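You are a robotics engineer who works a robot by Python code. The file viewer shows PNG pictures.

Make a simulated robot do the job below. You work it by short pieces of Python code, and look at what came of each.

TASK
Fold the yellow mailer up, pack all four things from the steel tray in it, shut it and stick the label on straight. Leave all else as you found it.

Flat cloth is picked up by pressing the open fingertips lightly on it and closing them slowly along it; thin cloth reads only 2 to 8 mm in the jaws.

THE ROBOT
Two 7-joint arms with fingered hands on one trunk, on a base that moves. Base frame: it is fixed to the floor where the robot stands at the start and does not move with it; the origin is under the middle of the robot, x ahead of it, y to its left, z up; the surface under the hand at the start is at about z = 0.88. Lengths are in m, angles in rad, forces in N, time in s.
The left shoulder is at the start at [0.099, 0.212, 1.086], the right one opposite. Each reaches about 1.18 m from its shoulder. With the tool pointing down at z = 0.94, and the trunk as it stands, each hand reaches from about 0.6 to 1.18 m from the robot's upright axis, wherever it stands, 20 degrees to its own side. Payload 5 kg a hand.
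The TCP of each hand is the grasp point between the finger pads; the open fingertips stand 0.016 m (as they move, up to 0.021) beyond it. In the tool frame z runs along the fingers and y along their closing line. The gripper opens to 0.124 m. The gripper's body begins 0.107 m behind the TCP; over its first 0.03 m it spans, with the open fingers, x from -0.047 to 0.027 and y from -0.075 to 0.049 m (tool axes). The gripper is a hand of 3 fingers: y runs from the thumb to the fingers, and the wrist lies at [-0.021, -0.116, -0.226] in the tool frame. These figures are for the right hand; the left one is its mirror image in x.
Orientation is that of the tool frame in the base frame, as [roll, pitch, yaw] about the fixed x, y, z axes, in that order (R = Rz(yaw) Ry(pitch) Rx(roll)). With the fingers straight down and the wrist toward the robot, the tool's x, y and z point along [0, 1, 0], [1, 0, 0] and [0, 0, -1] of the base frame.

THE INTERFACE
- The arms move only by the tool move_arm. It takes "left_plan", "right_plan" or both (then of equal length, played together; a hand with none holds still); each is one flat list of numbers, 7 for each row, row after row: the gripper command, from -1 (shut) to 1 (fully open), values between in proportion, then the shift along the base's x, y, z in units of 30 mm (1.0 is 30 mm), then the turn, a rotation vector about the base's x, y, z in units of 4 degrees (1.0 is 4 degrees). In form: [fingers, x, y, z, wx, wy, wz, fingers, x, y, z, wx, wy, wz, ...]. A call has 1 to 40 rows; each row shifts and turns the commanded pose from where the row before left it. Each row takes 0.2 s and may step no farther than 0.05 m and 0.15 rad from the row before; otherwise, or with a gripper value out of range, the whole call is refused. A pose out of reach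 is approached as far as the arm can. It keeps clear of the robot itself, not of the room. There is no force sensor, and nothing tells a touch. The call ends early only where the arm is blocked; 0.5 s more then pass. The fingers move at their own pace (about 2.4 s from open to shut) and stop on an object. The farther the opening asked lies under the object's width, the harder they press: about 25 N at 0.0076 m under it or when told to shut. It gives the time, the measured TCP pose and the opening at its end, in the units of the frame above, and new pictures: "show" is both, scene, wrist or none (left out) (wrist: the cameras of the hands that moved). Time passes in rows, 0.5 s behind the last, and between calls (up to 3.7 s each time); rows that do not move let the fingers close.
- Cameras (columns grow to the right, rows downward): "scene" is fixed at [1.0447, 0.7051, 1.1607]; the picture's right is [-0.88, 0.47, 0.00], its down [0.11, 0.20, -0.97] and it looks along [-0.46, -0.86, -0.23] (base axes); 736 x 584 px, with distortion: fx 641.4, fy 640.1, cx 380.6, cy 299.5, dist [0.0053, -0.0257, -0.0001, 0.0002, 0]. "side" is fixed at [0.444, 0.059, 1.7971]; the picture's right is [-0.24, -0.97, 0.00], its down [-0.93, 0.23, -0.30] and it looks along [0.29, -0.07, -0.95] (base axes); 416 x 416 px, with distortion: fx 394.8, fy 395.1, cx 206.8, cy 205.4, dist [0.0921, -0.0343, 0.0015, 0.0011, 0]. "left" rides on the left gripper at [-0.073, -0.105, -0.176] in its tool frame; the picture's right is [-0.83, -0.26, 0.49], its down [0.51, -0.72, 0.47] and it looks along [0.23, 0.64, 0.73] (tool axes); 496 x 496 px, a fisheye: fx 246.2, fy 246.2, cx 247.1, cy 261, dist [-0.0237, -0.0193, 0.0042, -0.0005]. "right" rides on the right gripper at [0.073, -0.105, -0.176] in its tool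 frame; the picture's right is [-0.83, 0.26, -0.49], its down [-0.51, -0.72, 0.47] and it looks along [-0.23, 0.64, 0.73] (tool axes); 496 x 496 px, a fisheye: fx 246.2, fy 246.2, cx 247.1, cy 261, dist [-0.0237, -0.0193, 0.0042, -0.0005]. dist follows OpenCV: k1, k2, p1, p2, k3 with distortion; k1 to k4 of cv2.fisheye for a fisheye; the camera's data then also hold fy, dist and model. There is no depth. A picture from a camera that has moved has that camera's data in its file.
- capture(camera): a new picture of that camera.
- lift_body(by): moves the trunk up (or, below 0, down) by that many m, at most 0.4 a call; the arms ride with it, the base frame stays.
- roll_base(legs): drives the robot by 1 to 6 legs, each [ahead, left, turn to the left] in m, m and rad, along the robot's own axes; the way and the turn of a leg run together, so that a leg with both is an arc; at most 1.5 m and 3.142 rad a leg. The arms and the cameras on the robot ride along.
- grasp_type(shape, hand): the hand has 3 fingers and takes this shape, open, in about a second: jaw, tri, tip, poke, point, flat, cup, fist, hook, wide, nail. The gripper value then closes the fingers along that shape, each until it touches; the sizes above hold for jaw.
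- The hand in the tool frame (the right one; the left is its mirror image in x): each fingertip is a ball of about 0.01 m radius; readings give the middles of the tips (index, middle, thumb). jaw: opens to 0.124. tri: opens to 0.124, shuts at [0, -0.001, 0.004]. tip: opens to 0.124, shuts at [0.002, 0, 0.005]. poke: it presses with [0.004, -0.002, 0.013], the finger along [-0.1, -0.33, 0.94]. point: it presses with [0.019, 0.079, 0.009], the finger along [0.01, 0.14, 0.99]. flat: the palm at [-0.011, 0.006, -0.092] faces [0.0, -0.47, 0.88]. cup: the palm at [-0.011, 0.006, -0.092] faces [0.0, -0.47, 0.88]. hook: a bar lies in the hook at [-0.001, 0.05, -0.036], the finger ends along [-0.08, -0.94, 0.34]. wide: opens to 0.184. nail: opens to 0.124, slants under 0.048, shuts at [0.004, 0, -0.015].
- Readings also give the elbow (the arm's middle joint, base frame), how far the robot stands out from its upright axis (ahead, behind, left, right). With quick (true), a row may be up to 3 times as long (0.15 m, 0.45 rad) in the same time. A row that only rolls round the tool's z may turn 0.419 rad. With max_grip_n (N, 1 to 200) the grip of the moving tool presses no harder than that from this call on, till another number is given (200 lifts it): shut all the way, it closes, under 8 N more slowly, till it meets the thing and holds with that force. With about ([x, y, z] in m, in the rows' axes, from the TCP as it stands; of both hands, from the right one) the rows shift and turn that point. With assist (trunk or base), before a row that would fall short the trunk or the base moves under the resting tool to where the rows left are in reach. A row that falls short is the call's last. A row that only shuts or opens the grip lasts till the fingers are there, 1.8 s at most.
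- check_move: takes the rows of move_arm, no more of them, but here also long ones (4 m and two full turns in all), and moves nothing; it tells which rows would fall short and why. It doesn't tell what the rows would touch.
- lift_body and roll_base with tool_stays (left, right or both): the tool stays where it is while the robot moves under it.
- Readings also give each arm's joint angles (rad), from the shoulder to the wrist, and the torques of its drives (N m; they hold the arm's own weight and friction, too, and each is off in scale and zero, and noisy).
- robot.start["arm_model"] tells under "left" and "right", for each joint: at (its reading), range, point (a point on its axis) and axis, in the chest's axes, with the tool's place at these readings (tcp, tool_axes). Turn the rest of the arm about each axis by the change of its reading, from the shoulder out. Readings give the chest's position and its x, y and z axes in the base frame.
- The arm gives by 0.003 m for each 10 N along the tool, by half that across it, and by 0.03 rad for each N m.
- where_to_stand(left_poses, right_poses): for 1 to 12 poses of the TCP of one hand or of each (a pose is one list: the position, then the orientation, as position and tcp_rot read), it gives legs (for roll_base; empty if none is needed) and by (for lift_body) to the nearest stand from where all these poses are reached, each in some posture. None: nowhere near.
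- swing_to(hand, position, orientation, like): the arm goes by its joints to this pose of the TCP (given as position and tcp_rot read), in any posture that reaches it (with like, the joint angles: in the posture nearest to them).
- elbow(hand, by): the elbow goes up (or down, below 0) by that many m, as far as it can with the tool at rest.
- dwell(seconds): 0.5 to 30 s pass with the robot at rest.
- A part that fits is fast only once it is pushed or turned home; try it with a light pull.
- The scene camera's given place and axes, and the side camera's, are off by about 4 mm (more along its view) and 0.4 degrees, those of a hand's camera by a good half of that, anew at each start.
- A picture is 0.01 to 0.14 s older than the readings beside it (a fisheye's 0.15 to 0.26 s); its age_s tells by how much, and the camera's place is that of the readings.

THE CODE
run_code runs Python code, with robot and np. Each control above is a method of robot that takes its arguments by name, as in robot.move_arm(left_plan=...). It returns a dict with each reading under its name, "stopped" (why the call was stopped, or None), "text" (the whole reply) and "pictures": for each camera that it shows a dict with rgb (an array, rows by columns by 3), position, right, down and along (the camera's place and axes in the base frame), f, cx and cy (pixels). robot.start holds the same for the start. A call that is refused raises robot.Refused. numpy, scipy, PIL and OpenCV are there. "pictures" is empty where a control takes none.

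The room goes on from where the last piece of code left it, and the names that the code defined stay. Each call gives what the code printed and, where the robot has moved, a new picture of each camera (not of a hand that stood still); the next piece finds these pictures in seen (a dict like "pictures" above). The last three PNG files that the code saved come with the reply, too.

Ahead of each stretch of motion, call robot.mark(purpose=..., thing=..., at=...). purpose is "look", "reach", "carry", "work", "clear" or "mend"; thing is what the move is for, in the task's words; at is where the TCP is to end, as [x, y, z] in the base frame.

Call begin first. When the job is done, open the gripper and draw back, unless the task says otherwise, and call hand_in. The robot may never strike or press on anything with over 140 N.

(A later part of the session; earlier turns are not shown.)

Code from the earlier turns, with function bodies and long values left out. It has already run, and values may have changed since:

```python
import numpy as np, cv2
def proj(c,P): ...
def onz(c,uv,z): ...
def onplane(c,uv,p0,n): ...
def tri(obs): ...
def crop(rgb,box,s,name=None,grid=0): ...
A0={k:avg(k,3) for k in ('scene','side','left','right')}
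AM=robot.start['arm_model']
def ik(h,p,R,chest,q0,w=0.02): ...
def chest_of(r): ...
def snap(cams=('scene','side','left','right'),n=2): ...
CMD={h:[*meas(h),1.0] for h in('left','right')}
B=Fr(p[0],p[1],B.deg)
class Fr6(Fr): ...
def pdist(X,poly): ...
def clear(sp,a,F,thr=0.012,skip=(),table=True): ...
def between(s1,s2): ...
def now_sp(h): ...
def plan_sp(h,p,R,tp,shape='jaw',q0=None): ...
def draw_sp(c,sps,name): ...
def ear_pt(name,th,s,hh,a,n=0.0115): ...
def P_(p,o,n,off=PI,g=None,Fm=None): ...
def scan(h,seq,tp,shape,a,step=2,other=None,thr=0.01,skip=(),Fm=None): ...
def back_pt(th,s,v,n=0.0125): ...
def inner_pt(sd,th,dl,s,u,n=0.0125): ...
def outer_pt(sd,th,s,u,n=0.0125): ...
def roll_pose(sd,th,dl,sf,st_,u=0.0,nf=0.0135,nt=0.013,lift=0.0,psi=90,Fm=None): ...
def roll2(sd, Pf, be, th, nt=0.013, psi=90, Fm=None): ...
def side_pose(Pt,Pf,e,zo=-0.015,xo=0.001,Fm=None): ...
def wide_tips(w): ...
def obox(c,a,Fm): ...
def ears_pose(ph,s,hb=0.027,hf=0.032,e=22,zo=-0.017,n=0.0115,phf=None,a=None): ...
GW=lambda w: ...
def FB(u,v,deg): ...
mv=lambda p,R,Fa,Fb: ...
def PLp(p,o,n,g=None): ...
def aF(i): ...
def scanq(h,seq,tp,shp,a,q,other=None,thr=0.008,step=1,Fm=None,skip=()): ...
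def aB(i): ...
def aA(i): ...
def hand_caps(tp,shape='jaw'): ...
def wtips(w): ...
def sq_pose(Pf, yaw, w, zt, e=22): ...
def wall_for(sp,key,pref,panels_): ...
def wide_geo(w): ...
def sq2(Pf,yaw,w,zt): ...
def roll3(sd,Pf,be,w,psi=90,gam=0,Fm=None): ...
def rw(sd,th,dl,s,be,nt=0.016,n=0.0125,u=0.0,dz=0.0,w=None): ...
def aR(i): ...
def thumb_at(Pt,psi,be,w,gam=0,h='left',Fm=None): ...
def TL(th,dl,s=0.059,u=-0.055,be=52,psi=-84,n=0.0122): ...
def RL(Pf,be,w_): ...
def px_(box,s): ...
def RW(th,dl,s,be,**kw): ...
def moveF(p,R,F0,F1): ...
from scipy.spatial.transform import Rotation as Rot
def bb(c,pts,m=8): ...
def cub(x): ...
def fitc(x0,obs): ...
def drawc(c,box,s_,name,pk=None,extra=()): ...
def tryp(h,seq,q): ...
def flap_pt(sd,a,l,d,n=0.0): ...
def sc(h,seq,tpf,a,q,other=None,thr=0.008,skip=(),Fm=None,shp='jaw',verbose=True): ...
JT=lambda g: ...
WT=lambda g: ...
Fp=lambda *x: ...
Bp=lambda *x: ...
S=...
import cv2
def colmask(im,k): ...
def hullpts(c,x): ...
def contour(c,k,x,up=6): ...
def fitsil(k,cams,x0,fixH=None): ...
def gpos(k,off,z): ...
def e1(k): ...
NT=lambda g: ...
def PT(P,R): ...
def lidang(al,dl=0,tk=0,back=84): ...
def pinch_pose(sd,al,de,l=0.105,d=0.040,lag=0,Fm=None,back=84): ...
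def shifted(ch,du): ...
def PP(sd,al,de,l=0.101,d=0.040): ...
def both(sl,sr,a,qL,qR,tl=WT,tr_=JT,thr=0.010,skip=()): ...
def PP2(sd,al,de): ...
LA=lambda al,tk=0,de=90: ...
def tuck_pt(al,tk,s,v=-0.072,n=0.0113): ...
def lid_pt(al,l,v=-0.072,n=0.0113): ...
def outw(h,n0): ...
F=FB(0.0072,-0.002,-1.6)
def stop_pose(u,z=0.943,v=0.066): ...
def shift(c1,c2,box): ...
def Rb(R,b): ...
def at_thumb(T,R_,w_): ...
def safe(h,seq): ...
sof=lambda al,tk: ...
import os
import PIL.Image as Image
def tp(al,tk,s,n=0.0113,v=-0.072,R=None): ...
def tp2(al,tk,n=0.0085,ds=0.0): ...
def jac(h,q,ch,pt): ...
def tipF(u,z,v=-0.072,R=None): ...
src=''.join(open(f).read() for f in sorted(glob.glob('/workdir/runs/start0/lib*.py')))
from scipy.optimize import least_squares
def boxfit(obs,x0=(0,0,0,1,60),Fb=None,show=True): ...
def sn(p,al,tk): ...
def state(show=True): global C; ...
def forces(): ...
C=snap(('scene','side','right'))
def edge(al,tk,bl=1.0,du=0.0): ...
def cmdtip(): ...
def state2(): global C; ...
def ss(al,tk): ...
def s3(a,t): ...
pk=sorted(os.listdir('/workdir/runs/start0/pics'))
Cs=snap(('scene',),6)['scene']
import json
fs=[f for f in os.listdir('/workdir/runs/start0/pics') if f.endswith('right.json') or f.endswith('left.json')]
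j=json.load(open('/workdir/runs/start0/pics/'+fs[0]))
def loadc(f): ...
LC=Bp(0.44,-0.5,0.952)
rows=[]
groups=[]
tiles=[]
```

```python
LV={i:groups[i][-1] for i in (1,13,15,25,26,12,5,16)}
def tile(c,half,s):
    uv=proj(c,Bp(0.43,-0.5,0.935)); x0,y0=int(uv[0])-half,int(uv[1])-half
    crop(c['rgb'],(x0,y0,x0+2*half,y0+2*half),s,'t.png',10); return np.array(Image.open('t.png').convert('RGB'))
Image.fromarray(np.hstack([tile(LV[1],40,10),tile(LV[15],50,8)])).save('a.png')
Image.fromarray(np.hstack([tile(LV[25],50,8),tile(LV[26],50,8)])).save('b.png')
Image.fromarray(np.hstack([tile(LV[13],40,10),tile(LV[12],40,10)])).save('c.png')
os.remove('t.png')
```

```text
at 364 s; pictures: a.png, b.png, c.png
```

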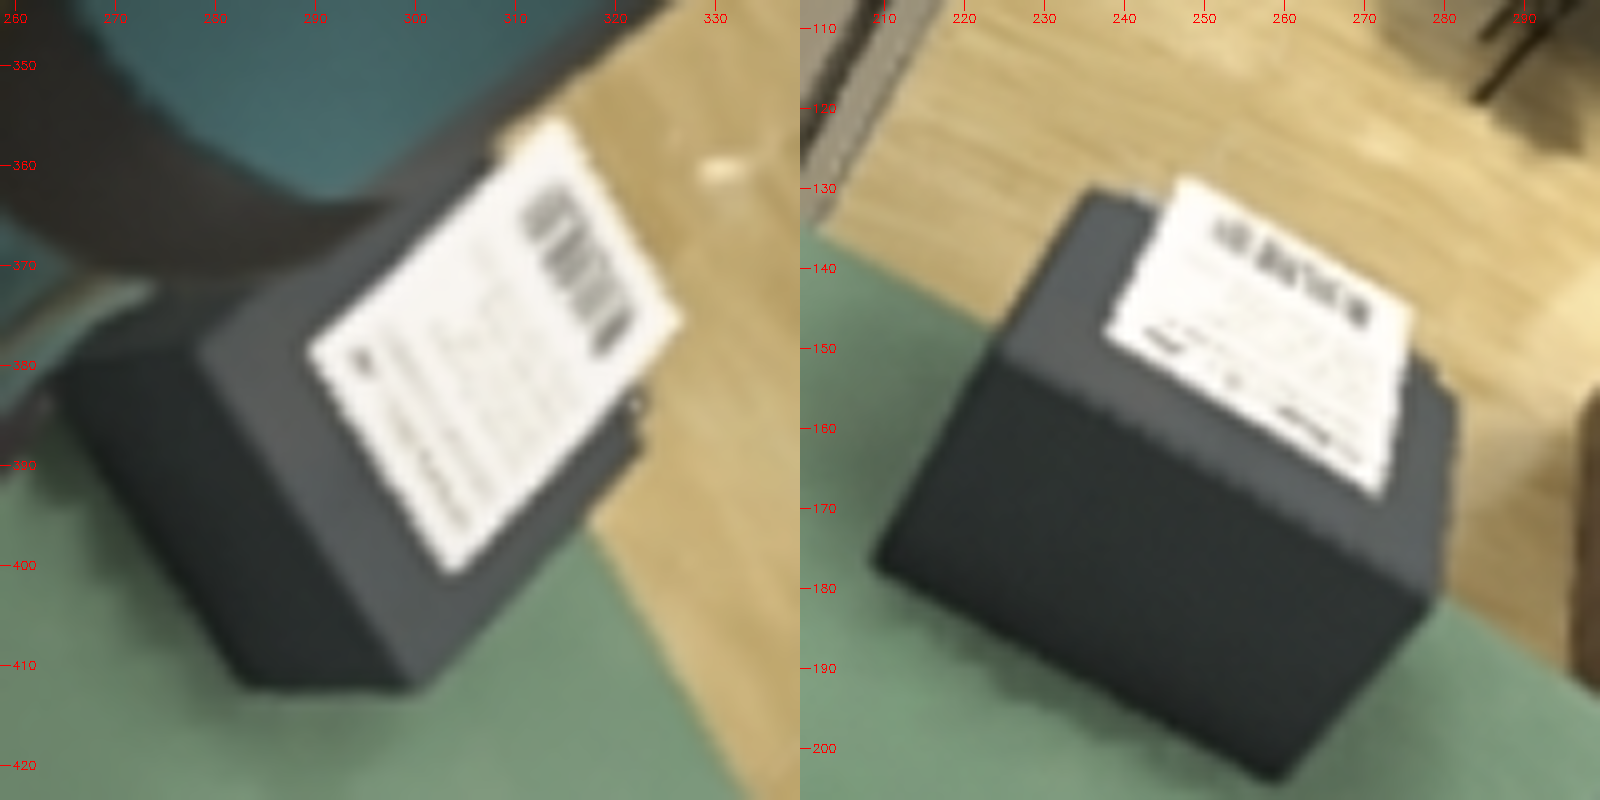

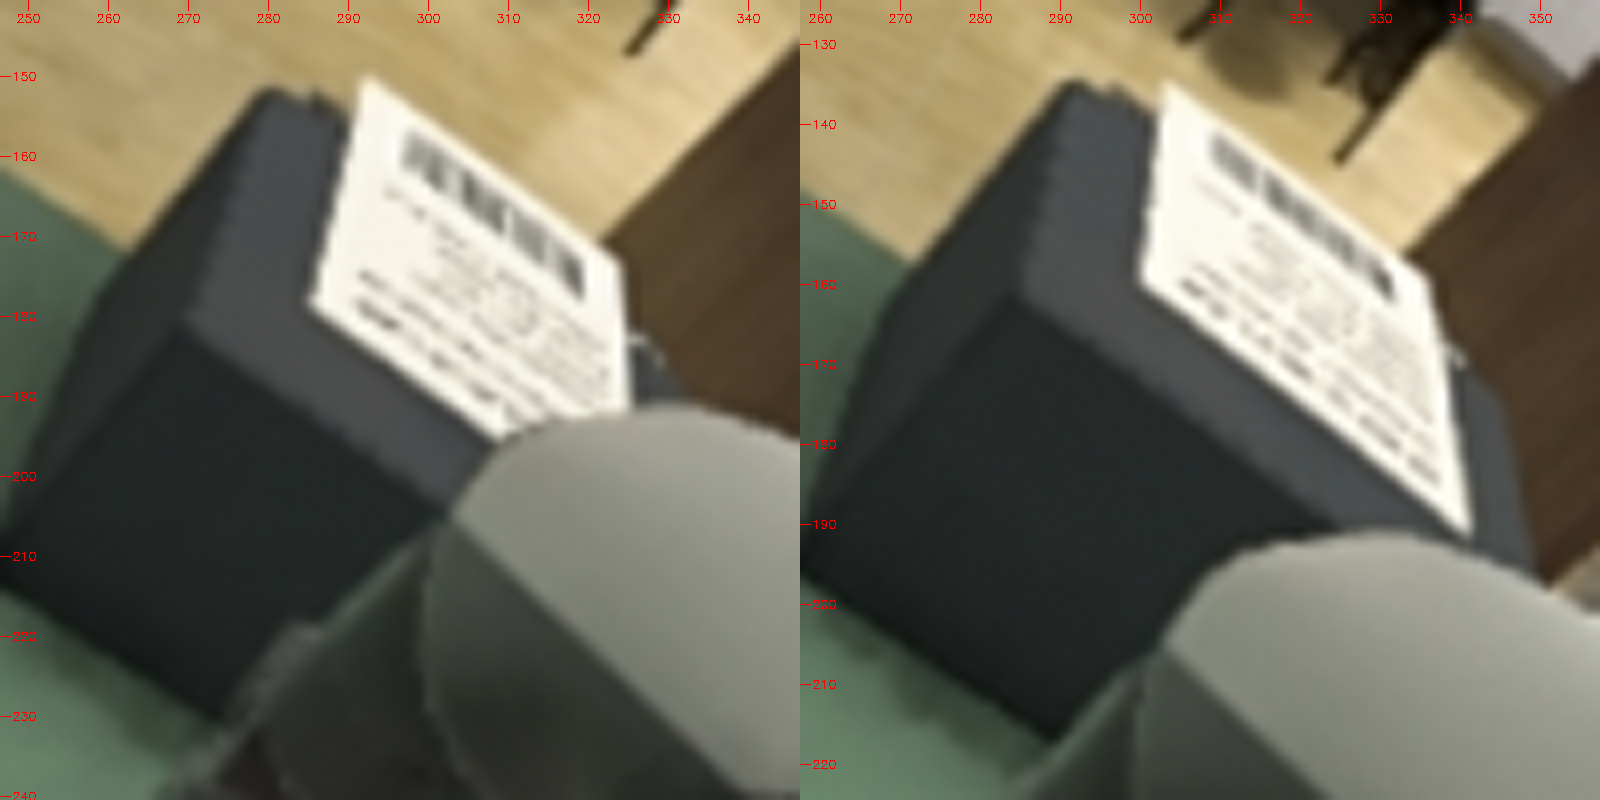

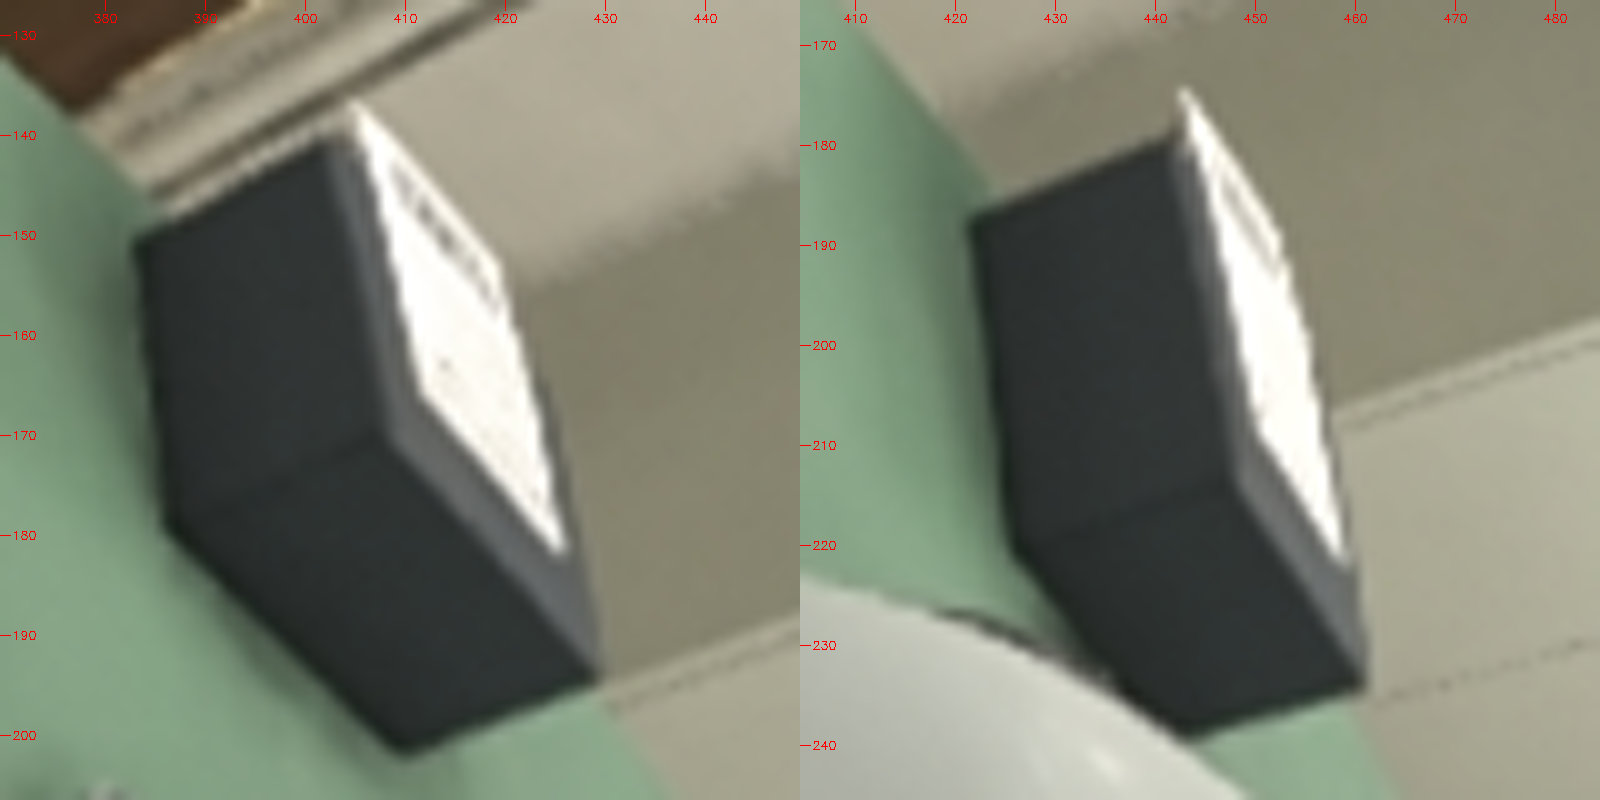

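```python
LV['s']=Cs
lo={1:dict(NL=(289,378.7),NR=(303.7,401.3),FL=(314,354.7),FR=(327,375.5),tNL=(278.3,378.5),tNR=(300.3,413),tFR=(323,388.5),bNR=(283,412.5)),
15:dict(NL=(237.2,148.3),NR=(272,168.8),FL=(247,128.3),FR=(276.3,145),tNL=(224,150.5),tNR=(279.5,181),tFL=(235.5,129.8),tFR=(282,156.5),bNL=(208.3,177.3),bNR=(259,204.7)),
25:dict(NL=(285,178.3),FL=(292.2,149.8),FR=(324,173.3),tNL=(269.7,180.3),tFL=(279.7,151)),
26:dict(NL=(299.8,159.7),FL=(303,134.3),FR=(335.7,158.7),NR=(341.3,191.5),tNL=(284.7,161.5),tFL=(291.5,134.2)),
13:dict(FL=(404.5,136),FR=(419.5,153),NL=(411.5,166),NR=(426.3,182.5),tNL=(408,170),tNR=(430,194.5),tFL=(402,140.5),bFL=(382.7,150.7),bNL=(386,179.3),bNR=(410,202.5)),
12:dict(FL=(442.5,174),NL=(450,208),NR=(458.7,222.5),tNL=(447.7,213),tNR=(461.3,234.3),bFL=(421.3,187.3),bNL=(425.5,220.5),bNR=(443.5,239.5)),
's':dict(FL=(169.5,252.5),NL=(222.5,253),NR=(236,248),FR=(185,246.5),tNL=(231,256),tNR=(250.5,247.7),tFL=(180.5,254.7),bNL=(232.5,290.3),bNR=(251.7,279.3),bFL=(183.3,289))}
def lpt(x,k):
    # x: label centre u,v,z, yaw, half len, half wid, block near, far (from centre), half wid, top z, label pitch
    su=1 if k[-2]=='F' else -1; sv=1 if k[-1]=='L' else -1
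    c,s=np.cos(np.radians(x[3])),np.sin(np.radians(x[3]))
    if len(k)==2: a,b,z=su*x[4],sv*x[5],x[2]+su*x[4]*np.radians(x[10])
    else: a,b,z=(x[7] if su>0 else -x[6]),sv*x[8],(x[9] if k[0]=='t' else 0.878)
    return Bp(x[0]+c*a-s*b,x[1]+s*a+c*b,z)
keys=list(lo)
def fl(x):
    r=[]
    for i,kk in enumerate(keys):
        off=x[11+2*i:13+2*i]
        for k,p in lo[kk].items(): r.append(proj(LV[kk],lpt(x,k))+off-np.array(p))
        r.append(off*(0.25 if kk=='s' else 0.6))
    return np.concatenate(r)
s_=least_squares(fl,np.r_[0.44,-0.5,0.952,0,0.05,0.037,0.07,0.025,0.055,0.95,0,np.zeros(2*len(keys))],x_scale=np.r_[[.001]*3,1,[.001]*6,1,np.ones(2*len(keys))])
print(s_.x[:11].round(4),s_.x[11:].round(1),np.sqrt((s_.fun**2).mean()))
cov=np.linalg.inv(s_.jac.T@s_.jac); print((np.sqrt(np.diag(cov))[:11]*0.6).round(4))
LX=s_.x.copy()
for k in ('NL','NR','FL','FR','tNL','tNR','tFL','tFR'): print(k,B.inv(lpt(LX,k)).round(4))
```

```text
[ 0.4608 -0.5037  0.9528  2.18    0.0582  0.0392  0.084   0.0232  0.0595  0.9502 -0.1739] [-1.8 -0.7 -0.4 -0.   0.6 -1.8  2.3 -2.3  1.6  0.7  1.8  0.9  2.9  0.4] 0.4365695199946202
[0.0015 0.001  0.0006 0.2075 0.0005 0.0003 0.0007 0.0008 0.0004 0.0005 0.3371]
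NL [ 0.4011 -0.4668  0.9529]
NR [ 0.4041 -0.545   0.9529]
FL [ 0.5175 -0.4623  0.9526]
FR [ 0.5204 -0.5406  0.9526]
tNL [ 0.3746 -0.4475  0.9502]
tNR [ 0.3791 -0.5663  0.9502]
tFL [ 0.4817 -0.4434  0.9502]
tFR [ 0.4863 -0.5622  0.9502]
at 364 s; pictures: none, as the robot has not moved
```

```python
def cor(k): 
    i=keys.index(k); return LX[11+2*i:13+2*i]
print('lip L',B.inv(tri([(LV[25],np.array((285.3,151.3))-cor(25)),(LV[26],np.array((296.8,135.0))-cor(26)),(LV['s'],np.array((178.7,254))-cor('s')),(LV[15],np.array((241,129.5))-cor(15))])[0] if isinstance(tri([(LV[25],(285,151)),(LV['s'],(178,254))]),tuple) else tri([(LV[25],np.array((285.3,151.3))-cor(25)),(LV[26],np.array((296.8,135.0))-cor(26)),(LV['s'],np.array((178.7,254))-cor('s'))])))
for k,p in ((25,(285.3,151.3)),(26,(296.8,135)),(25,(327.5,182.3)),(26,(339.5,167.5)),(1,(323,382))): print(k,B.inv(onz(LV[k],np.array(p)-cor(k),0.9515)).round(4))
print('start',B.inv(np.zeros(3)),B.deg)
C=snap(('side','left','right'))
for uv in ((128,378),(172,399)): print('toe',B.inv(onz(C['side'],uv,0.04)))
print('robot',B.inv(np.r_[S['robot x, y, heading'][:2],0]))
Image.fromarray(C['left']['rgb']).resize((992,992)).save('a.png')
Image.fromarray(A0['side']['rgb']).resize((832,832)).save('b.png')
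Image.fromarray(LV[15]['rgb']).resize((992,992)).save('c.png')
print(robot.start['arm_model']['right'])
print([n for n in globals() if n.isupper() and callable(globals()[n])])
```

```text
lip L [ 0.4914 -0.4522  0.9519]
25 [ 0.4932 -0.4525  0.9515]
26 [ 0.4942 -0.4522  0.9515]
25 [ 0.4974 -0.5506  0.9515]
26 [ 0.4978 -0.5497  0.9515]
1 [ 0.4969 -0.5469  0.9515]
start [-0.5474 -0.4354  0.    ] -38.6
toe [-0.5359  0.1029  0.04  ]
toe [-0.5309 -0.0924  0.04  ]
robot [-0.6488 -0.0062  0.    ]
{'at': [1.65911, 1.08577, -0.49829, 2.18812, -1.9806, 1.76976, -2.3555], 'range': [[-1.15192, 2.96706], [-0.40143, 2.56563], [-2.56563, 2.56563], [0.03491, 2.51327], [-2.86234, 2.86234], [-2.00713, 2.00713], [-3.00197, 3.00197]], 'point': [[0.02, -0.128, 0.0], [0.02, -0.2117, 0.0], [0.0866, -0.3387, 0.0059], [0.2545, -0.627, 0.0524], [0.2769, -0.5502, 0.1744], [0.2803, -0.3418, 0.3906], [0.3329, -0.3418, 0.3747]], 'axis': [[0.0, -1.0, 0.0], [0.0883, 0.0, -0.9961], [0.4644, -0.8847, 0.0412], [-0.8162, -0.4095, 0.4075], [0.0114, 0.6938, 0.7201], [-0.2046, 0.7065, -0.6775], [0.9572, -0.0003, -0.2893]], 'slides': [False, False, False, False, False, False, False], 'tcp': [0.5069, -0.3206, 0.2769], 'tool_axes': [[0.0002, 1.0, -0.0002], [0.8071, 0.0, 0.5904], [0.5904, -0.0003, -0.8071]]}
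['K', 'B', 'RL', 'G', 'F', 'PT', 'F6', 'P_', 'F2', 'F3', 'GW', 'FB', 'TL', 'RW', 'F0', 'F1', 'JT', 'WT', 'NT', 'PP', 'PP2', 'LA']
at 364 s; pictures: a.png, b.png, c.png
```

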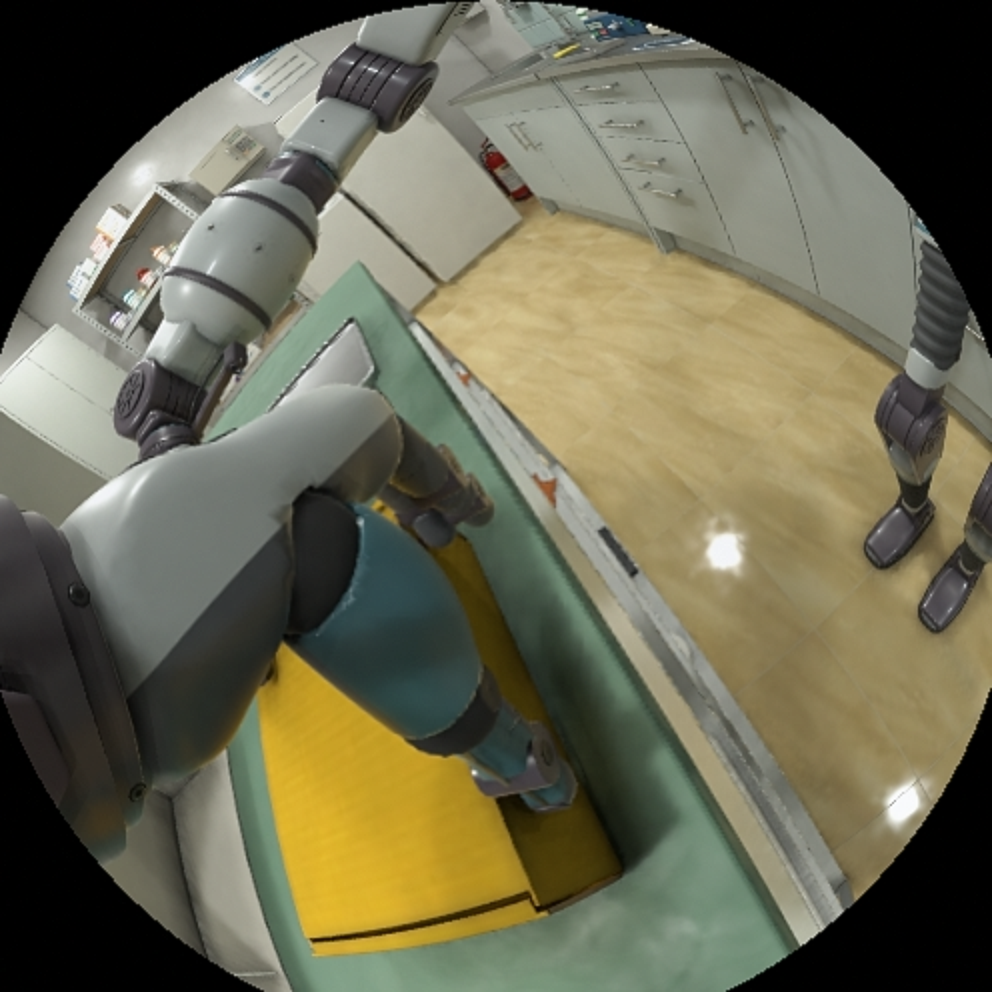

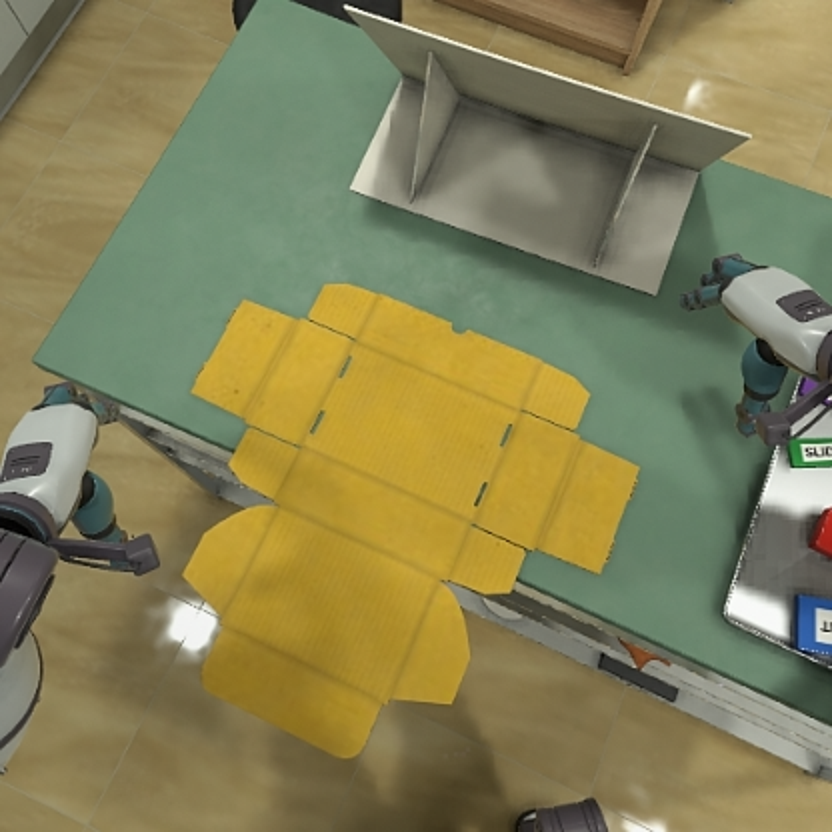

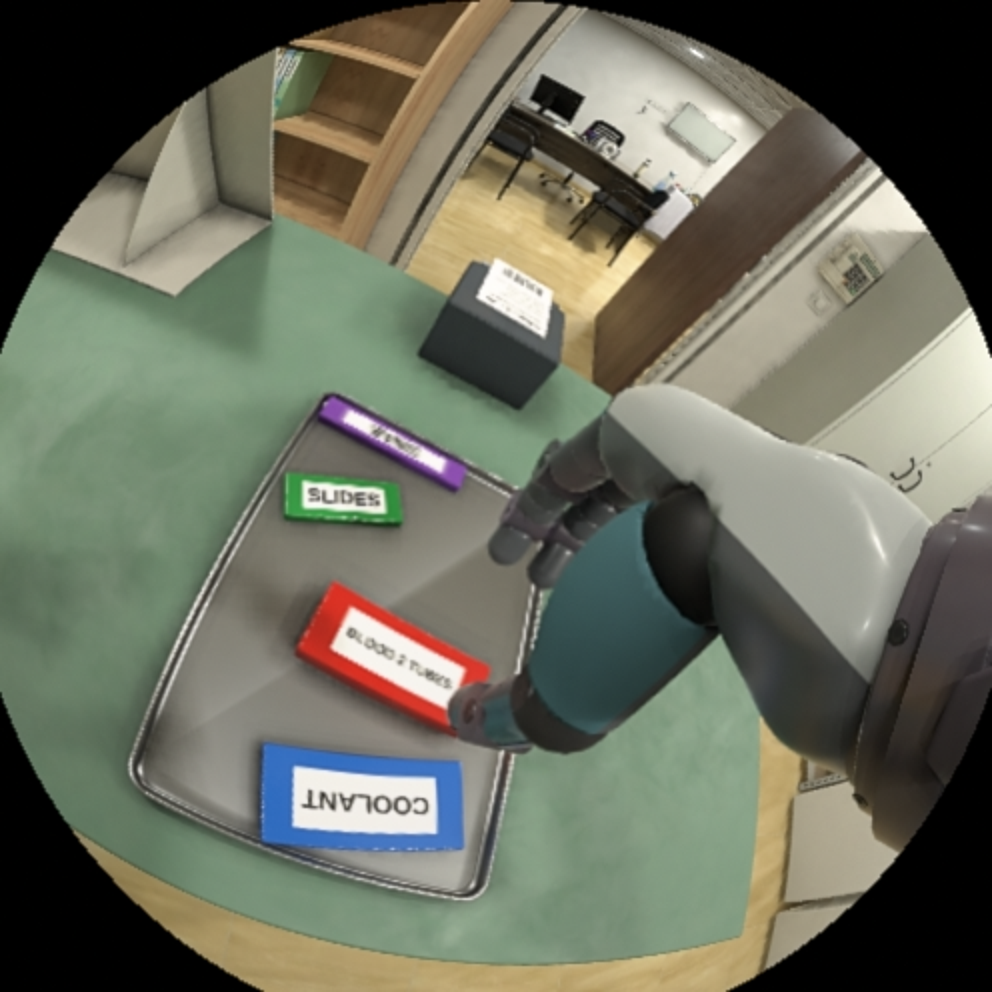

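```python
i=src.find('def chest_of('); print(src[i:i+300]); i=src.find('def ik('); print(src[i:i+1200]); i=src.find('def spheres('); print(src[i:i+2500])
print(NT(0.5))
```

```text
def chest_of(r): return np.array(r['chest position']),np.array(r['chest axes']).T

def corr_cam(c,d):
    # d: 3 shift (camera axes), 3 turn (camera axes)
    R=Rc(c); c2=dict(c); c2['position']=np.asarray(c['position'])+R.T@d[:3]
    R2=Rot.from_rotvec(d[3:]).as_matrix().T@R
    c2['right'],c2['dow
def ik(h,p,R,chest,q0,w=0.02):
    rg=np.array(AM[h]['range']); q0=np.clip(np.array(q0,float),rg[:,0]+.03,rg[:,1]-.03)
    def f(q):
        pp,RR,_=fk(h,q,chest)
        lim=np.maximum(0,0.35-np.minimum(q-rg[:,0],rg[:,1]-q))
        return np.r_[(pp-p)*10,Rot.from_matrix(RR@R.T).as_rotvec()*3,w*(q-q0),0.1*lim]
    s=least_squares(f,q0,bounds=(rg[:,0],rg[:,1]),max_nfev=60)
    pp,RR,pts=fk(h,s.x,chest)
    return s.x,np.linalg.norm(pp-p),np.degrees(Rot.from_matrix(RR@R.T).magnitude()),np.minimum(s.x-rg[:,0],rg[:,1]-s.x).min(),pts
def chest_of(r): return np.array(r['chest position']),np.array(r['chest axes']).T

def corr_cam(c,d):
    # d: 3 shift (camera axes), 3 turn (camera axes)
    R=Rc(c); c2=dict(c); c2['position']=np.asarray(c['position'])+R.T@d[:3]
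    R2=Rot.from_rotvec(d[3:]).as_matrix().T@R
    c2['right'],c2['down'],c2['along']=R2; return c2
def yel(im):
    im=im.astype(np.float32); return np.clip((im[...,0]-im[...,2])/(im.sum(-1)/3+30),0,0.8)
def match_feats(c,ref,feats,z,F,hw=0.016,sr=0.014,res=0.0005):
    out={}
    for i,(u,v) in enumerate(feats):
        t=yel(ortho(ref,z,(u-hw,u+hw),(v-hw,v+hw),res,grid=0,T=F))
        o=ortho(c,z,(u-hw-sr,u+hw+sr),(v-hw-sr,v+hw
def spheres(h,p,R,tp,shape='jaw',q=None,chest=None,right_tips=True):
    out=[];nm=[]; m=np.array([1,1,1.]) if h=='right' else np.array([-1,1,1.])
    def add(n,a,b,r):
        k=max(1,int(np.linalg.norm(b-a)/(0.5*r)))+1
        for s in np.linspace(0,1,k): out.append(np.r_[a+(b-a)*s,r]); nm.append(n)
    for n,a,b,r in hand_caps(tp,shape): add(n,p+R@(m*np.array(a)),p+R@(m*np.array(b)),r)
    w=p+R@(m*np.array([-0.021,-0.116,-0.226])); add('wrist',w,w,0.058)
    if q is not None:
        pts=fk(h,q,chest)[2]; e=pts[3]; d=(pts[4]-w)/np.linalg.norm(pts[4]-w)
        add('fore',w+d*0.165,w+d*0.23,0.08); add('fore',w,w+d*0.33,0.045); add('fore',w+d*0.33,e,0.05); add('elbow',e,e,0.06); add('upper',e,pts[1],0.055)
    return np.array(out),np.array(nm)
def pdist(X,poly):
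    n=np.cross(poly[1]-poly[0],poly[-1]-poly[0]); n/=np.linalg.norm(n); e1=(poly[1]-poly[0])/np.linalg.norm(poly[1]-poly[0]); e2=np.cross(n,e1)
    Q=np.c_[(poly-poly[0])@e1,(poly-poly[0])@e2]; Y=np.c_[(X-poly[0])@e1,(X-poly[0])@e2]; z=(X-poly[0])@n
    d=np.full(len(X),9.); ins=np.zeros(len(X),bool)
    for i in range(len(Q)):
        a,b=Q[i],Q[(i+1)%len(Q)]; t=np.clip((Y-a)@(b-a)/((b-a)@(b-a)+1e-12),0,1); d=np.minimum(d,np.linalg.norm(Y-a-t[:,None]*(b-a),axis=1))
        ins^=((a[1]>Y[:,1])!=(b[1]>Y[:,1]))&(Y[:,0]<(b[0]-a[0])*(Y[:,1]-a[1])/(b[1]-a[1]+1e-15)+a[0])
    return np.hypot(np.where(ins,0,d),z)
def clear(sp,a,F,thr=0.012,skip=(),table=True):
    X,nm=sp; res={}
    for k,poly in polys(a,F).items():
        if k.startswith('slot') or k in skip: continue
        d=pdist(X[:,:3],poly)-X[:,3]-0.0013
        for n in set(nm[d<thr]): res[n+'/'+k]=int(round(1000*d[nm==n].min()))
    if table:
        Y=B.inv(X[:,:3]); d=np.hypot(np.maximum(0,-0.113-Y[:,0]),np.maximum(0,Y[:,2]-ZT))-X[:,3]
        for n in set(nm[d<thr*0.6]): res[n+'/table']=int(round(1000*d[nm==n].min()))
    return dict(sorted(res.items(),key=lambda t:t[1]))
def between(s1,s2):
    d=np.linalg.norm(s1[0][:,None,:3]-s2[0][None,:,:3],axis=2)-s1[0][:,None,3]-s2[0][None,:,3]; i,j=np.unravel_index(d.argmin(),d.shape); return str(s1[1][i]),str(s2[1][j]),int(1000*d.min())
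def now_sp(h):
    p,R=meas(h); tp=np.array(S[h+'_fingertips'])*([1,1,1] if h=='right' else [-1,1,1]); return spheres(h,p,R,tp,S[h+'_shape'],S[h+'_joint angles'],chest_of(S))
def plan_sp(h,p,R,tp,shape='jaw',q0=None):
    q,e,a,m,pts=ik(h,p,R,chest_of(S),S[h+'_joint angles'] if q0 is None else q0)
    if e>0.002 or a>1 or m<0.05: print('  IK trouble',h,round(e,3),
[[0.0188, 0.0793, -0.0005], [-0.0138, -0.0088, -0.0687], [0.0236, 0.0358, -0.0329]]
at 364 s; pictures: none, as the robot has not moved
```

```python
def Rz_(d): return Rot.from_euler('z',d,degrees=True).as_matrix()
RB=Rz_(B.deg)
def base_now(): 
    x_,y_,h_=S['robot x, y, heading']; return np.array([x_,y_,0.]),np.degrees(h_)
def chest_at(u,v,hd):
    o,h0=base_now(); cp,cR=chest_of(S); Q=Rz_(B.deg+hd-h0)
    return Bp(u,v,0)+Q@(cp-o),Q@cR
def G1(chi,yaw=2.2):
    a=np.radians(chi+yaw); z=np.array([-np.sin(a),np.cos(a),0]); y=np.array([0,0,-1.]); return RB@np.c_[np.cross(y,z),y,z]
grip=Bp(0.508,-0.503,0.9528)
q_now=np.array(S['right_joint angles'])
seeds=[np.r_[q_now[:6],q_now[6]+3.0],np.array([1.2,0.6,-1.0,0.9,-0.8,1.4,-1.2]),np.array([1.2,0.5,-0.8,0.8,1.5,-1.4,1.8])]
for chi in (15,22):
  for (u,v,hd) in ((-0.45,-0.70,35),(-0.42,-0.65,40),(-0.42,-0.75,40),(-0.40,-0.70,45),(-0.42,-0.85,30),(-0.38,-0.6,45)):
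    ch=chest_at(u,v,hd); R=G1(chi)
    for sd in seeds[:2]:
        q,e,a,m,pts=ik('right',grip,R,ch,sd)
        print(chi,(u,v,hd),q.round(2),round(e,4),round(a,1),round(m,2),'sh',B.inv(pts[1]).round(2),'el',B.inv(pts[3]).round(2))
```

```text
15 (-0.45, -0.7, 35) [ 1.39  0.67 -1.15  0.52  2.24 -1.33  1.45] 0.0001 0.0 0.48 sh [-0.3  -0.85  1.34] el [ 0.15 -0.87  1.18]
15 (-0.45, -0.7, 35) [ 1.36  0.66 -1.05  0.52 -0.99  1.35 -1.68] 0.0 0.0 0.48 sh [-0.3  -0.85  1.34] el [ 0.15 -0.87  1.18]
15 (-0.42, -0.65, 40) [ 1.22  0.98 -1.1   0.9   2.31 -1.22  1.52] 0.0 0.0 0.55 sh [-0.26 -0.79  1.34] el [ 0.17 -0.92  1.19]
15 (-0.42, -0.65, 40) [ 1.15  0.96 -0.94  0.9  -0.94  1.25 -1.59] 0.0 0.0 0.75 sh [-0.26 -0.79  1.34] el [ 0.17 -0.92  1.17]
15 (-0.42, -0.75, 40) [ 1.3   0.83 -1.13  0.81  2.26 -1.17  1.58] 0.0 0.0 0.6 sh [-0.26 -0.89  1.34] el [ 0.19 -0.95  1.18]
15 (-0.42, -0.75, 40) [ 1.24  0.81 -0.99  0.81 -1.    1.21 -1.53] 0.0 0.0 0.78 sh [-0.26 -0.89  1.34] el [ 0.18 -0.95  1.16]
15 (-0.4, -0.7, 45) [ 1.15  1.08 -1.08  1.04  2.35 -1.1   1.58] 0.0 0.0 0.51 sh [-0.23 -0.83  1.34] el [ 0.21 -0.97  1.19]
15 (-0.4, -0.7, 45) [ 1.06  1.06 -0.91  1.04 -0.9   1.14 -1.52] 0.0 0.0 0.87 sh [-0.23 -0.83  1.34] el [ 0.2  -0.97  1.17]
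15 (-0.42, -0.85, 30) [ 1.5   0.26 -1.2   0.18  2.2  -1.3   1.43] 0.0044 0.7 0.15 sh [-0.29 -1.02  1.34] el [ 0.15 -0.87  1.2 ]
15 (-0.42, -0.85, 30) [ 1.5   0.26 -1.15  0.18 -0.99  1.3  -1.71] 0.0043 0.7 0.15 sh [-0.29 -1.02  1.34] el [ 0.15 -0.87  1.2 ]
15 (-0.38, -0.6, 45) [ 1.03  1.26 -1.08  1.16  2.48 -1.09  1.47] 0.0 0.0 0.38 sh [-0.21 -0.73  1.34] el [ 0.2  -0.94  1.23]
15 (-0.38, -0.6, 45) [ 0.91  1.23 -0.89  1.16 -0.75  1.12 -1.63] 0.0 0.0 0.89 sh [-0.21 -0.73  1.34] el [ 0.2  -0.95  1.21]
22 (-0.45, -0.7, 35) [ 1.47  0.52 -1.16  0.17  2.2  -1.53  1.25] 0.0066 1.1 0.14 sh [-0.3  -0.85  1.34] el [ 0.15 -0.79  1.2 ]
22 (-0.45, -0.7, 35) [ 1.47  0.51 -1.12  0.17 -0.99  1.53 -1.89] 0.0066 1.1 0.14 sh [-0.3  -0.85  1.34] el [ 0.15 -0.79  1.2 ]
22 (-0.42, -0.65, 40) [ 1.28  0.9  -1.11  0.72  2.29 -1.39  1.4 ] 0.0 0.0 0.57 sh [-0.26 -0.79  1.34] el [ 0.19 -0.88  1.18]
22 (-0.42, -0.65, 40) [ 1.23  0.88 -0.98  0.72 -0.95  1.42 -1.72] 0.0 0.0 0.59 sh [-0.26 -0.79  1.34] el [ 0.18 -0.88  1.17]
22 (-0.42, -0.75, 40) [ 1.36  0.74 -1.15  0.6   2.25 -1.35  1.44] 0.0 0.0 0.57 sh [-0.26 -0.89  1.34] el [ 0.19 -0.9   1.18]
22 (-0.42, -0.75, 40) [ 1.33  0.73 -1.03  0.6  -0.99  1.38 -1.69] 0.0 0.0 0.57 sh [-0.26 -0.89  1.34] el [ 0.19 -0.9   1.17]
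22 (-0.4, -0.7, 45) [ 1.2   1.02 -1.09  0.9   2.33 -1.26  1.47] 0.0 0.0 0.53 sh [-0.23 -0.83  1.34] el [ 0.21 -0.93  1.19]
22 (-0.4, -0.7, 45) [ 1.13  0.99 -0.93  0.9  -0.92  1.3  -1.63] 0.0 0.0 0.71 sh [-0.23 -0.83  1.34] el [ 0.21 -0.93  1.17]
22 (-0.42, -0.85, 30) [ 1.52  0.26 -1.22  0.16  2.19 -1.36  1.37] 0.0198 3.2 0.13 sh [-0.29 -1.02  1.34] el [ 0.15 -0.87  1.2 ]
22 (-0.42, -0.85, 30) [ 1.51  0.25 -1.12  0.16 -1.05  1.37 -1.77] 0.0198 3.2 0.13 sh [-0.29 -1.02  1.34] el [ 0.15 -0.87  1.2 ]
22 (-0.38, -0.6, 45) [ 1.08  1.19 -1.07  1.04  2.43 -1.25  1.4 ] 0.0 0.0 0.43 sh [-0.21 -0.73  1.34] el [ 0.21 -0.92  1.21]
22 (-0.38, -0.6, 45) [ 0.98  1.17 -0.89  1.04 -0.8   1.29 -1.7 ] 0.0 0.0 0.72 sh [-0.21 -0.73  1.34] el [ 0.21 -0.92  1.19]
at 364 s; pictures: none, as the robot has not moved
```

```python
o,h0=base_now(); Qh=Rz_(h0)
for uv,lat in (((452,208),-0.098),((440,200),-0.098),((497,240),0.098),((440,278),-0.098)):
    P=onplane(C['left'],uv,o+Qh@[0,lat,0],Qh[:,1]); print(uv,(Qh.T@(P-o)).round(3))
HL,HW=0.058,0.039
def lab_frame(yawB,eps):  # columns: along (toward the gripped end), left, normal
    return RB@Rz_(yawB)@Rot.from_euler('y',-eps,degrees=True).as_matrix()
L0=lab_frame(2.2,0); chi=20
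Rrel=L0.T@G1(chi); prel=np.array([HL-0.011,0,0])
def place_pose(eps,h=0.0,yaw=None):
    Lr=lab_frame((F.deg-B.deg)-90 if yaw is None else yaw,eps)
    low=Fp(0.002,HL,0.9585+h); c=low+Lr@[HL,0,0]
    R=Lr@Rrel; return c+Lr@prel-R@[0.002,0,0.005],R
qp=ik('right',grip,G1(chi),chest_at(-0.42,-0.68,40),seeds[0])[0]
for st_ in ((-0.42,-0.68,40),(-0.651,-0.005,0),(-0.62,-0.3,20),(-0.6,-0.45,30),(-0.7,-0.2,0),(-0.7,0.15,0),(-0.65,0.1,-10)):
    ch=chest_at(*st_); q=qp
    for yw in (-10,-30,-50,-70,None):
        p,R=place_pose(30,0,yw); q,e,a,m,pts=ik('right',p,R,ch,q)
    print(st_,q.round(2),round(e,4),round(a,1),round(m,2),'el',B.inv(pts[3]).round(2),'wr',B.inv(p+R@[-0.021,-0.116,-0.226]).round(2))
```

```text
(452, 208) [ 0.09  -0.098  0.525]
(440, 200) [ 0.164 -0.098  0.628]
(497, 240) [0.393 0.098 0.977]
(440, 278) [ 0.073 -0.098 -0.023]
(-0.42, -0.68, 40) [ 0.65 -0.4  -0.59  1.67 -0.87 -1.74  3.  ] 0.0986 30.9 0.0 el [-0.25 -0.54  0.95] wr [-0.22 -0.02  1.14]
(-0.651, -0.005, 0) [ 0.33 -0.16 -0.38  2.18 -0.46 -1.49  2.77] 0.0 0.0 0.23 el [-0.55 -0.13  0.87] wr [-0.22 -0.02  1.14]
(-0.62, -0.3, 20) [ 0.38 -0.4  -0.45  1.95 -0.89 -1.51  3.  ] 0.0084 3.1 0.0 el [-0.51 -0.27  0.91] wr [-0.22 -0.02  1.14]
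(-0.6, -0.45, 30) [ 0.53 -0.4  -0.4   1.82 -0.88 -1.59  3.  ] 0.0347 12.2 0.0 el [-0.44 -0.37  0.93] wr [-0.22 -0.02  1.14]
(-0.7, -0.2, 0) [ 0.48 -0.37 -0.57  1.8  -0.69 -1.44  2.99] 0.0001 0.0 0.02 el [-0.54 -0.22  0.92] wr [-0.22 -0.02  1.14]
(-0.7, 0.15, 0) [ 0.41  0.05 -0.12  2.17 -0.13 -1.47  2.68] 0.0 0.0 0.32 el [-0.57 -0.08  0.87] wr [-0.22 -0.02  1.14]
(-0.65, 0.1, -10) [ 0.38 -0.06 -0.37  2.18 -0.25 -1.47  2.69] 0.0 0.0 0.31 el [-0.56 -0.09  0.87] wr [-0.22 -0.02  1.14]
at 364 s; pictures: none, as the robot has not moved
```

```python
rng=np.random.default_rng(0); rg=np.array(AM['right']['range'])
p,R=place_pose(30)
print('hand axis',(RB.T@R@np.array([0.021,0.116,0.226])/0.255).round(2))
for st_ in ((-0.651,-0.005,0),(-0.70,0.15,-10),(-0.70,0.3,-20),(-0.62,0.3,-30),(-0.7,-0.2,0)):
    ch=chest_at(*st_); sols=[]
    for k in range(14):
        sd=np.r_[[0.6,1.0,-1.0,1.9]+rng.normal(0,0.3,4),rng.uniform(-2.6,2.6),rng.choice([-1.2,1.2]),rng.uniform(-2.6,2.6)]
        q,e,a,m,pts=ik('right',p,R,ch,sd)
        if e<0.001 and a<0.5 and m>0.15 and not any(np.abs(q-s[0]).max()<0.7 for s in sols): sols.append((q,m,B.inv(pts[3])))
    print(st_)
    for q,m,el in sols: print('   ',q.round(2),round(m,2),el.round(2))
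```

```text
hand axis [ 0.86 -0.06 -0.51]
(-0.651, -0.005, 0)
    [ 1.91  0.48 -2.15  2.18 -2.66  1.47  1.45] 0.2 [-0.18 -0.41  1.35]
    [ 1.5   0.61 -1.7   2.18  0.31 -1.62 -2.07] 0.33 [-0.23 -0.46  1.2 ]
    [ 0.35 -0.13 -0.4   2.18 -0.45 -1.5   2.8 ] 0.2 [-0.55 -0.14  0.87]
    [ 0.34 -0.14 -0.4   2.18  2.69  1.5  -0.35] 0.18 [-0.55 -0.14  0.87]
(-0.7, 0.15, -10)
    [ 0.49  0.03 -0.31  2.08 -0.12 -1.45  2.71] 0.29 [-0.57 -0.09  0.88]
    [ 1.35  0.74 -1.47  2.08  0.31 -1.33 -2.42] 0.44 [-0.42 -0.41  1.17]
(-0.7, 0.3, -20)
    [ 0.54 -0.08 -0.1   1.96  0.05 -1.4   2.35] 0.32 [-0.57  0.07  0.89]
    [ 1.28  0.78 -1.32  1.96  0.42 -1.08 -2.73] 0.27 [-0.55 -0.31  1.15]
    [ 1.57  0.79 -1.69  1.96 -2.71  0.99  0.65] 0.15 [-0.52 -0.32  1.24]
(-0.62, 0.3, -30)
    [ 0.58  0.21 -0.47  2.06  0.21 -1.38  2.67] 0.33 [-0.59 -0.06  0.9 ]
    [ 1.37  0.72 -1.49  2.06  0.4  -1.08 -2.67] 0.33 [-0.54 -0.32  1.17]
(-0.7, -0.2, 0)
    [ 0.7  -0.11 -0.82  1.8   2.71  1.64  0.15] 0.15 [-0.44 -0.33  0.92]
    [ 1.72  0.14 -1.89  1.8  -2.58  1.56  1.28] 0.28 [-0.19 -0.44  1.28]
    [ 1.3   0.18 -1.45  1.8   0.19 -1.73 -2.28] 0.28 [-0.25 -0.46  1.1 ]
at 364 s; pictures: none, as the robot has not moved
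```

```python
def track(q,ch,chi,eps=30,w=0.02):
    global Rrel
    Rrel=L0.T@G1(chi)
    for yw,ep in ((-10,0),(-30,8),(-50,15),(-70,22),(None,eps)):
        p,R=place_pose(ep,0.03 if yw is not None else 0,yw); q,e,a,m,pts=ik('right',p,R,ch,q,w)
    return q,e,a,m,pts
qA=np.array([1.28,0.88,-1.11,0.75,2.28,-1.33,1.45]); qB=np.array([1.23,0.88,-0.98,0.72,-0.95,1.42,-1.72])
for st_ in ((-0.651,-0.005,0),(-0.72,0.0,0),(-0.72,0.2,-15),(-0.70,0.35,-25),(-0.62,0.5,-40),(-0.72,0.5,-30),(-0.72,0.3,0),(-0.5,0.65,-50)):
    ch=chest_at(*st_)
    for nm_,q0 in (('A',qA),('B',qB)):
        q,e,a,m,pts=track(q0,ch,22)
        print(st_,nm_,q.round(2),round(e,3),round(m,2),B.inv(pts[3]).round(2))
```

```text
(-0.651, -0.005, 0) A [ 0.35 -0.14 -0.38  2.19 -0.42 -1.51  2.75] 0.0 0.25 [-0.55 -0.14  0.87]
(-0.651, -0.005, 0) B [ 1.68  0.59 -1.89  2.19 -2.74  1.53  1.19] 0.0 0.12 [-0.21 -0.45  1.26]
(-0.72, 0.0, 0) A [ 0.47 -0.13 -0.32  2.04 -0.36 -1.48  2.75] 0.0 0.25 [-0.56 -0.13  0.89]
(-0.72, 0.0, 0) B [ 1.65  0.6  -1.81  2.04 -2.72  1.42  1.07] 0.0 0.14 [-0.28 -0.45  1.25]
(-0.72, 0.2, -15) A [ 0.58  0.1  -0.35  1.98  0.04 -1.42  2.69] 0.0 0.31 [-0.58 -0.09  0.9 ]
(-0.72, 0.2, -15) B [ 1.33  0.71 -1.4   1.98 -2.75  1.2   0.54] 0.0 0.11 [-0.49 -0.38  1.16]
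(-0.7, 0.35, -25) A [ 0.74  0.35 -0.49  1.87  0.37 -1.28  2.73] 0.0 0.27 [-0.61 -0.09  0.95]
(-0.7, 0.35, -25) B [ 1.27  0.74 -1.27  1.87 -2.61  1.    0.22] 0.0 0.25 [-0.59 -0.26  1.15]
(-0.62, 0.5, -40) A [ 1.02  0.57 -0.86  1.73  0.73 -1.01  2.72] 0.0 0.28 [-0.65 -0.06  1.05]
(-0.62, 0.5, -40) B [ 1.33  0.7  -1.3   1.73 -2.34  0.8  -0.15] 0.0 0.52 [-0.65 -0.12  1.16]
(-0.72, 0.5, -30) A [ 1.04  0.57 -0.78  1.59  0.71 -0.99  2.73] 0.0 0.27 [-0.65 -0.06  1.06]
(-0.72, 0.5, -30) B [ 1.43  0.74 -1.39  1.59 -2.32  0.73 -0.06] 0.0 0.54 [-0.64 -0.13  1.2 ]
(-0.72, 0.3, 0) A [ 0.42  0.38  0.02  2.09  0.25 -1.39  2.7 ] 0.0 0.3 [-0.58 -0.09  0.91]
(-0.72, 0.3, 0) B [ 0.89  1.13 -0.91  2.09 -2.72  1.09  0.44] 0.0 0.14 [-0.54 -0.33  1.17]
(-0.5, 0.65, -50) A [ 1.41  0.75 -1.36  1.58  1.23 -0.65  2.51] 0.0 0.49 [-0.65  0.03  1.19]
(-0.5, 0.65, -50) B [ 1.43  0.76 -1.39  1.58 -1.9   0.63 -0.63] 0.0 0.93 [-0.65  0.03  1.2 ]
at 364 s; pictures: none, as the robot has not moved
```

```python
def to_now(p,R,st_):
    o,h0=base_now(); Q=Rz_(h0-(B.deg+st_[2]))
    return o+Q@(p-Bp(st_[0],st_[1],0)),Q@R
def rows_long(h,poses):
    p,R,g=CMD[h]; out=[]
    for q,Q in poses:
        out+= [g]+list((q-p)/0.03)+list(np.degrees(Rot.from_matrix(Q@R.T).as_rotvec())/4); p,R=q,Q
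    return [float(v) for v in out]
ST1=(-0.42,-0.68,40); chi=22; Rrel=L0.T@G1(chi)
Rg=G1(chi); pg=grip-Rg@[0.002,0,0.005]
p0,R0,_=CMD['right']
pre=to_now(pg+[0,0,0.10]-Rg[:,2]*0.06,Rg,ST1)
d=Rot.from_matrix(pre[1]@R0.T).as_rotvec(); print('rotvec',RB.T@d,np.degrees(np.linalg.norm(d)))
def via(sign):
    # roll about the hand's own axis by half, then on
    ax=R0@np.array([0.021,0.116,0.226]); ax/=np.linalg.norm(ax)
    return Rot.from_rotvec(ax*sign*np.pi/2).as_matrix()@R0
for sign in (1,-1):
    poses=[(p0+[0,0,0.08],R0),((p0+pre[0])/2+[0,0,0.1],via(sign)),pre,to_now(pg,Rg,ST1)]
    r=robot.check_move(right_plan=rows_long('right',poses)); print(sign,r['text'][:400])
```

```text
rotvec [-0.3761 -2.5666  1.5479] 173.0729006731898
1 every row is in reach
right fingertips at the last pose, as now bent (base frame): [[0.561, -0.489, 0.874], [0.487, -0.503, 0.962], [0.538, -0.512, 0.916]]
-1 right hand would fall short: row 3, 4 (row 3: joint 6, 7 at its end (1 is at the shoulder); short by 0.18 m and 1.326 rad; another posture of the arm reaches the last pose; with assist the robot looks for a place from which the rows are in reach)
right fingertips at the last pose, as now bent (base frame): [[0.561, -0.489, 0.874], [0.487, -0.503, 0.962], [0.538, -0.512, 0.916]]
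at 364 s; pictures: scene, side
```

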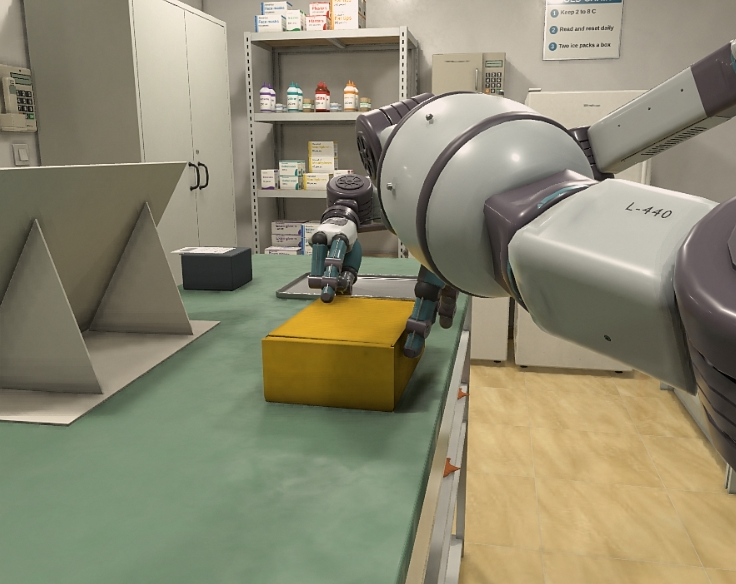

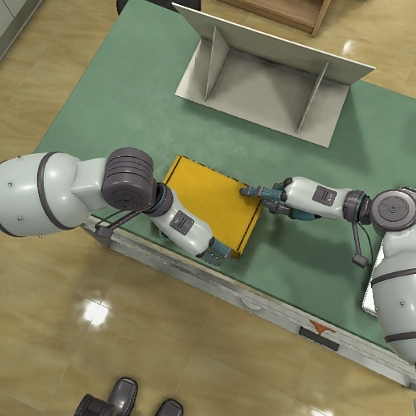

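```python
base_poses=[((p0+pre[0])/2+[0,0,0.1],via(1)),pre,to_now(pg,Rg,ST1)]
for st_ in ((-0.651,-0.005,0),(-0.72,0.2,-15),(-0.70,0.35,-25),(-0.62,0.5,-40),(-0.72,0.5,-30),(-0.5,0.65,-50)):
    poses=base_poses+[to_now(*place_pose(20,0.06),st_),to_now(*place_pose(32,0),st_)]
    r=robot.check_move(right_plan=rows_long('right',poses)); print(st_,r['text'].split('\n')[0][:300])
```

```text
(-0.651, -0.005, 0) every row is in reach
(-0.72, 0.2, -15) every row is in reach
(-0.7, 0.35, -25) every row is in reach
(-0.62, 0.5, -40) every row is in reach
(-0.72, 0.5, -30) every row is in reach
(-0.5, 0.65, -50) every row is in reach
at 364 s; pictures: scene, side
```

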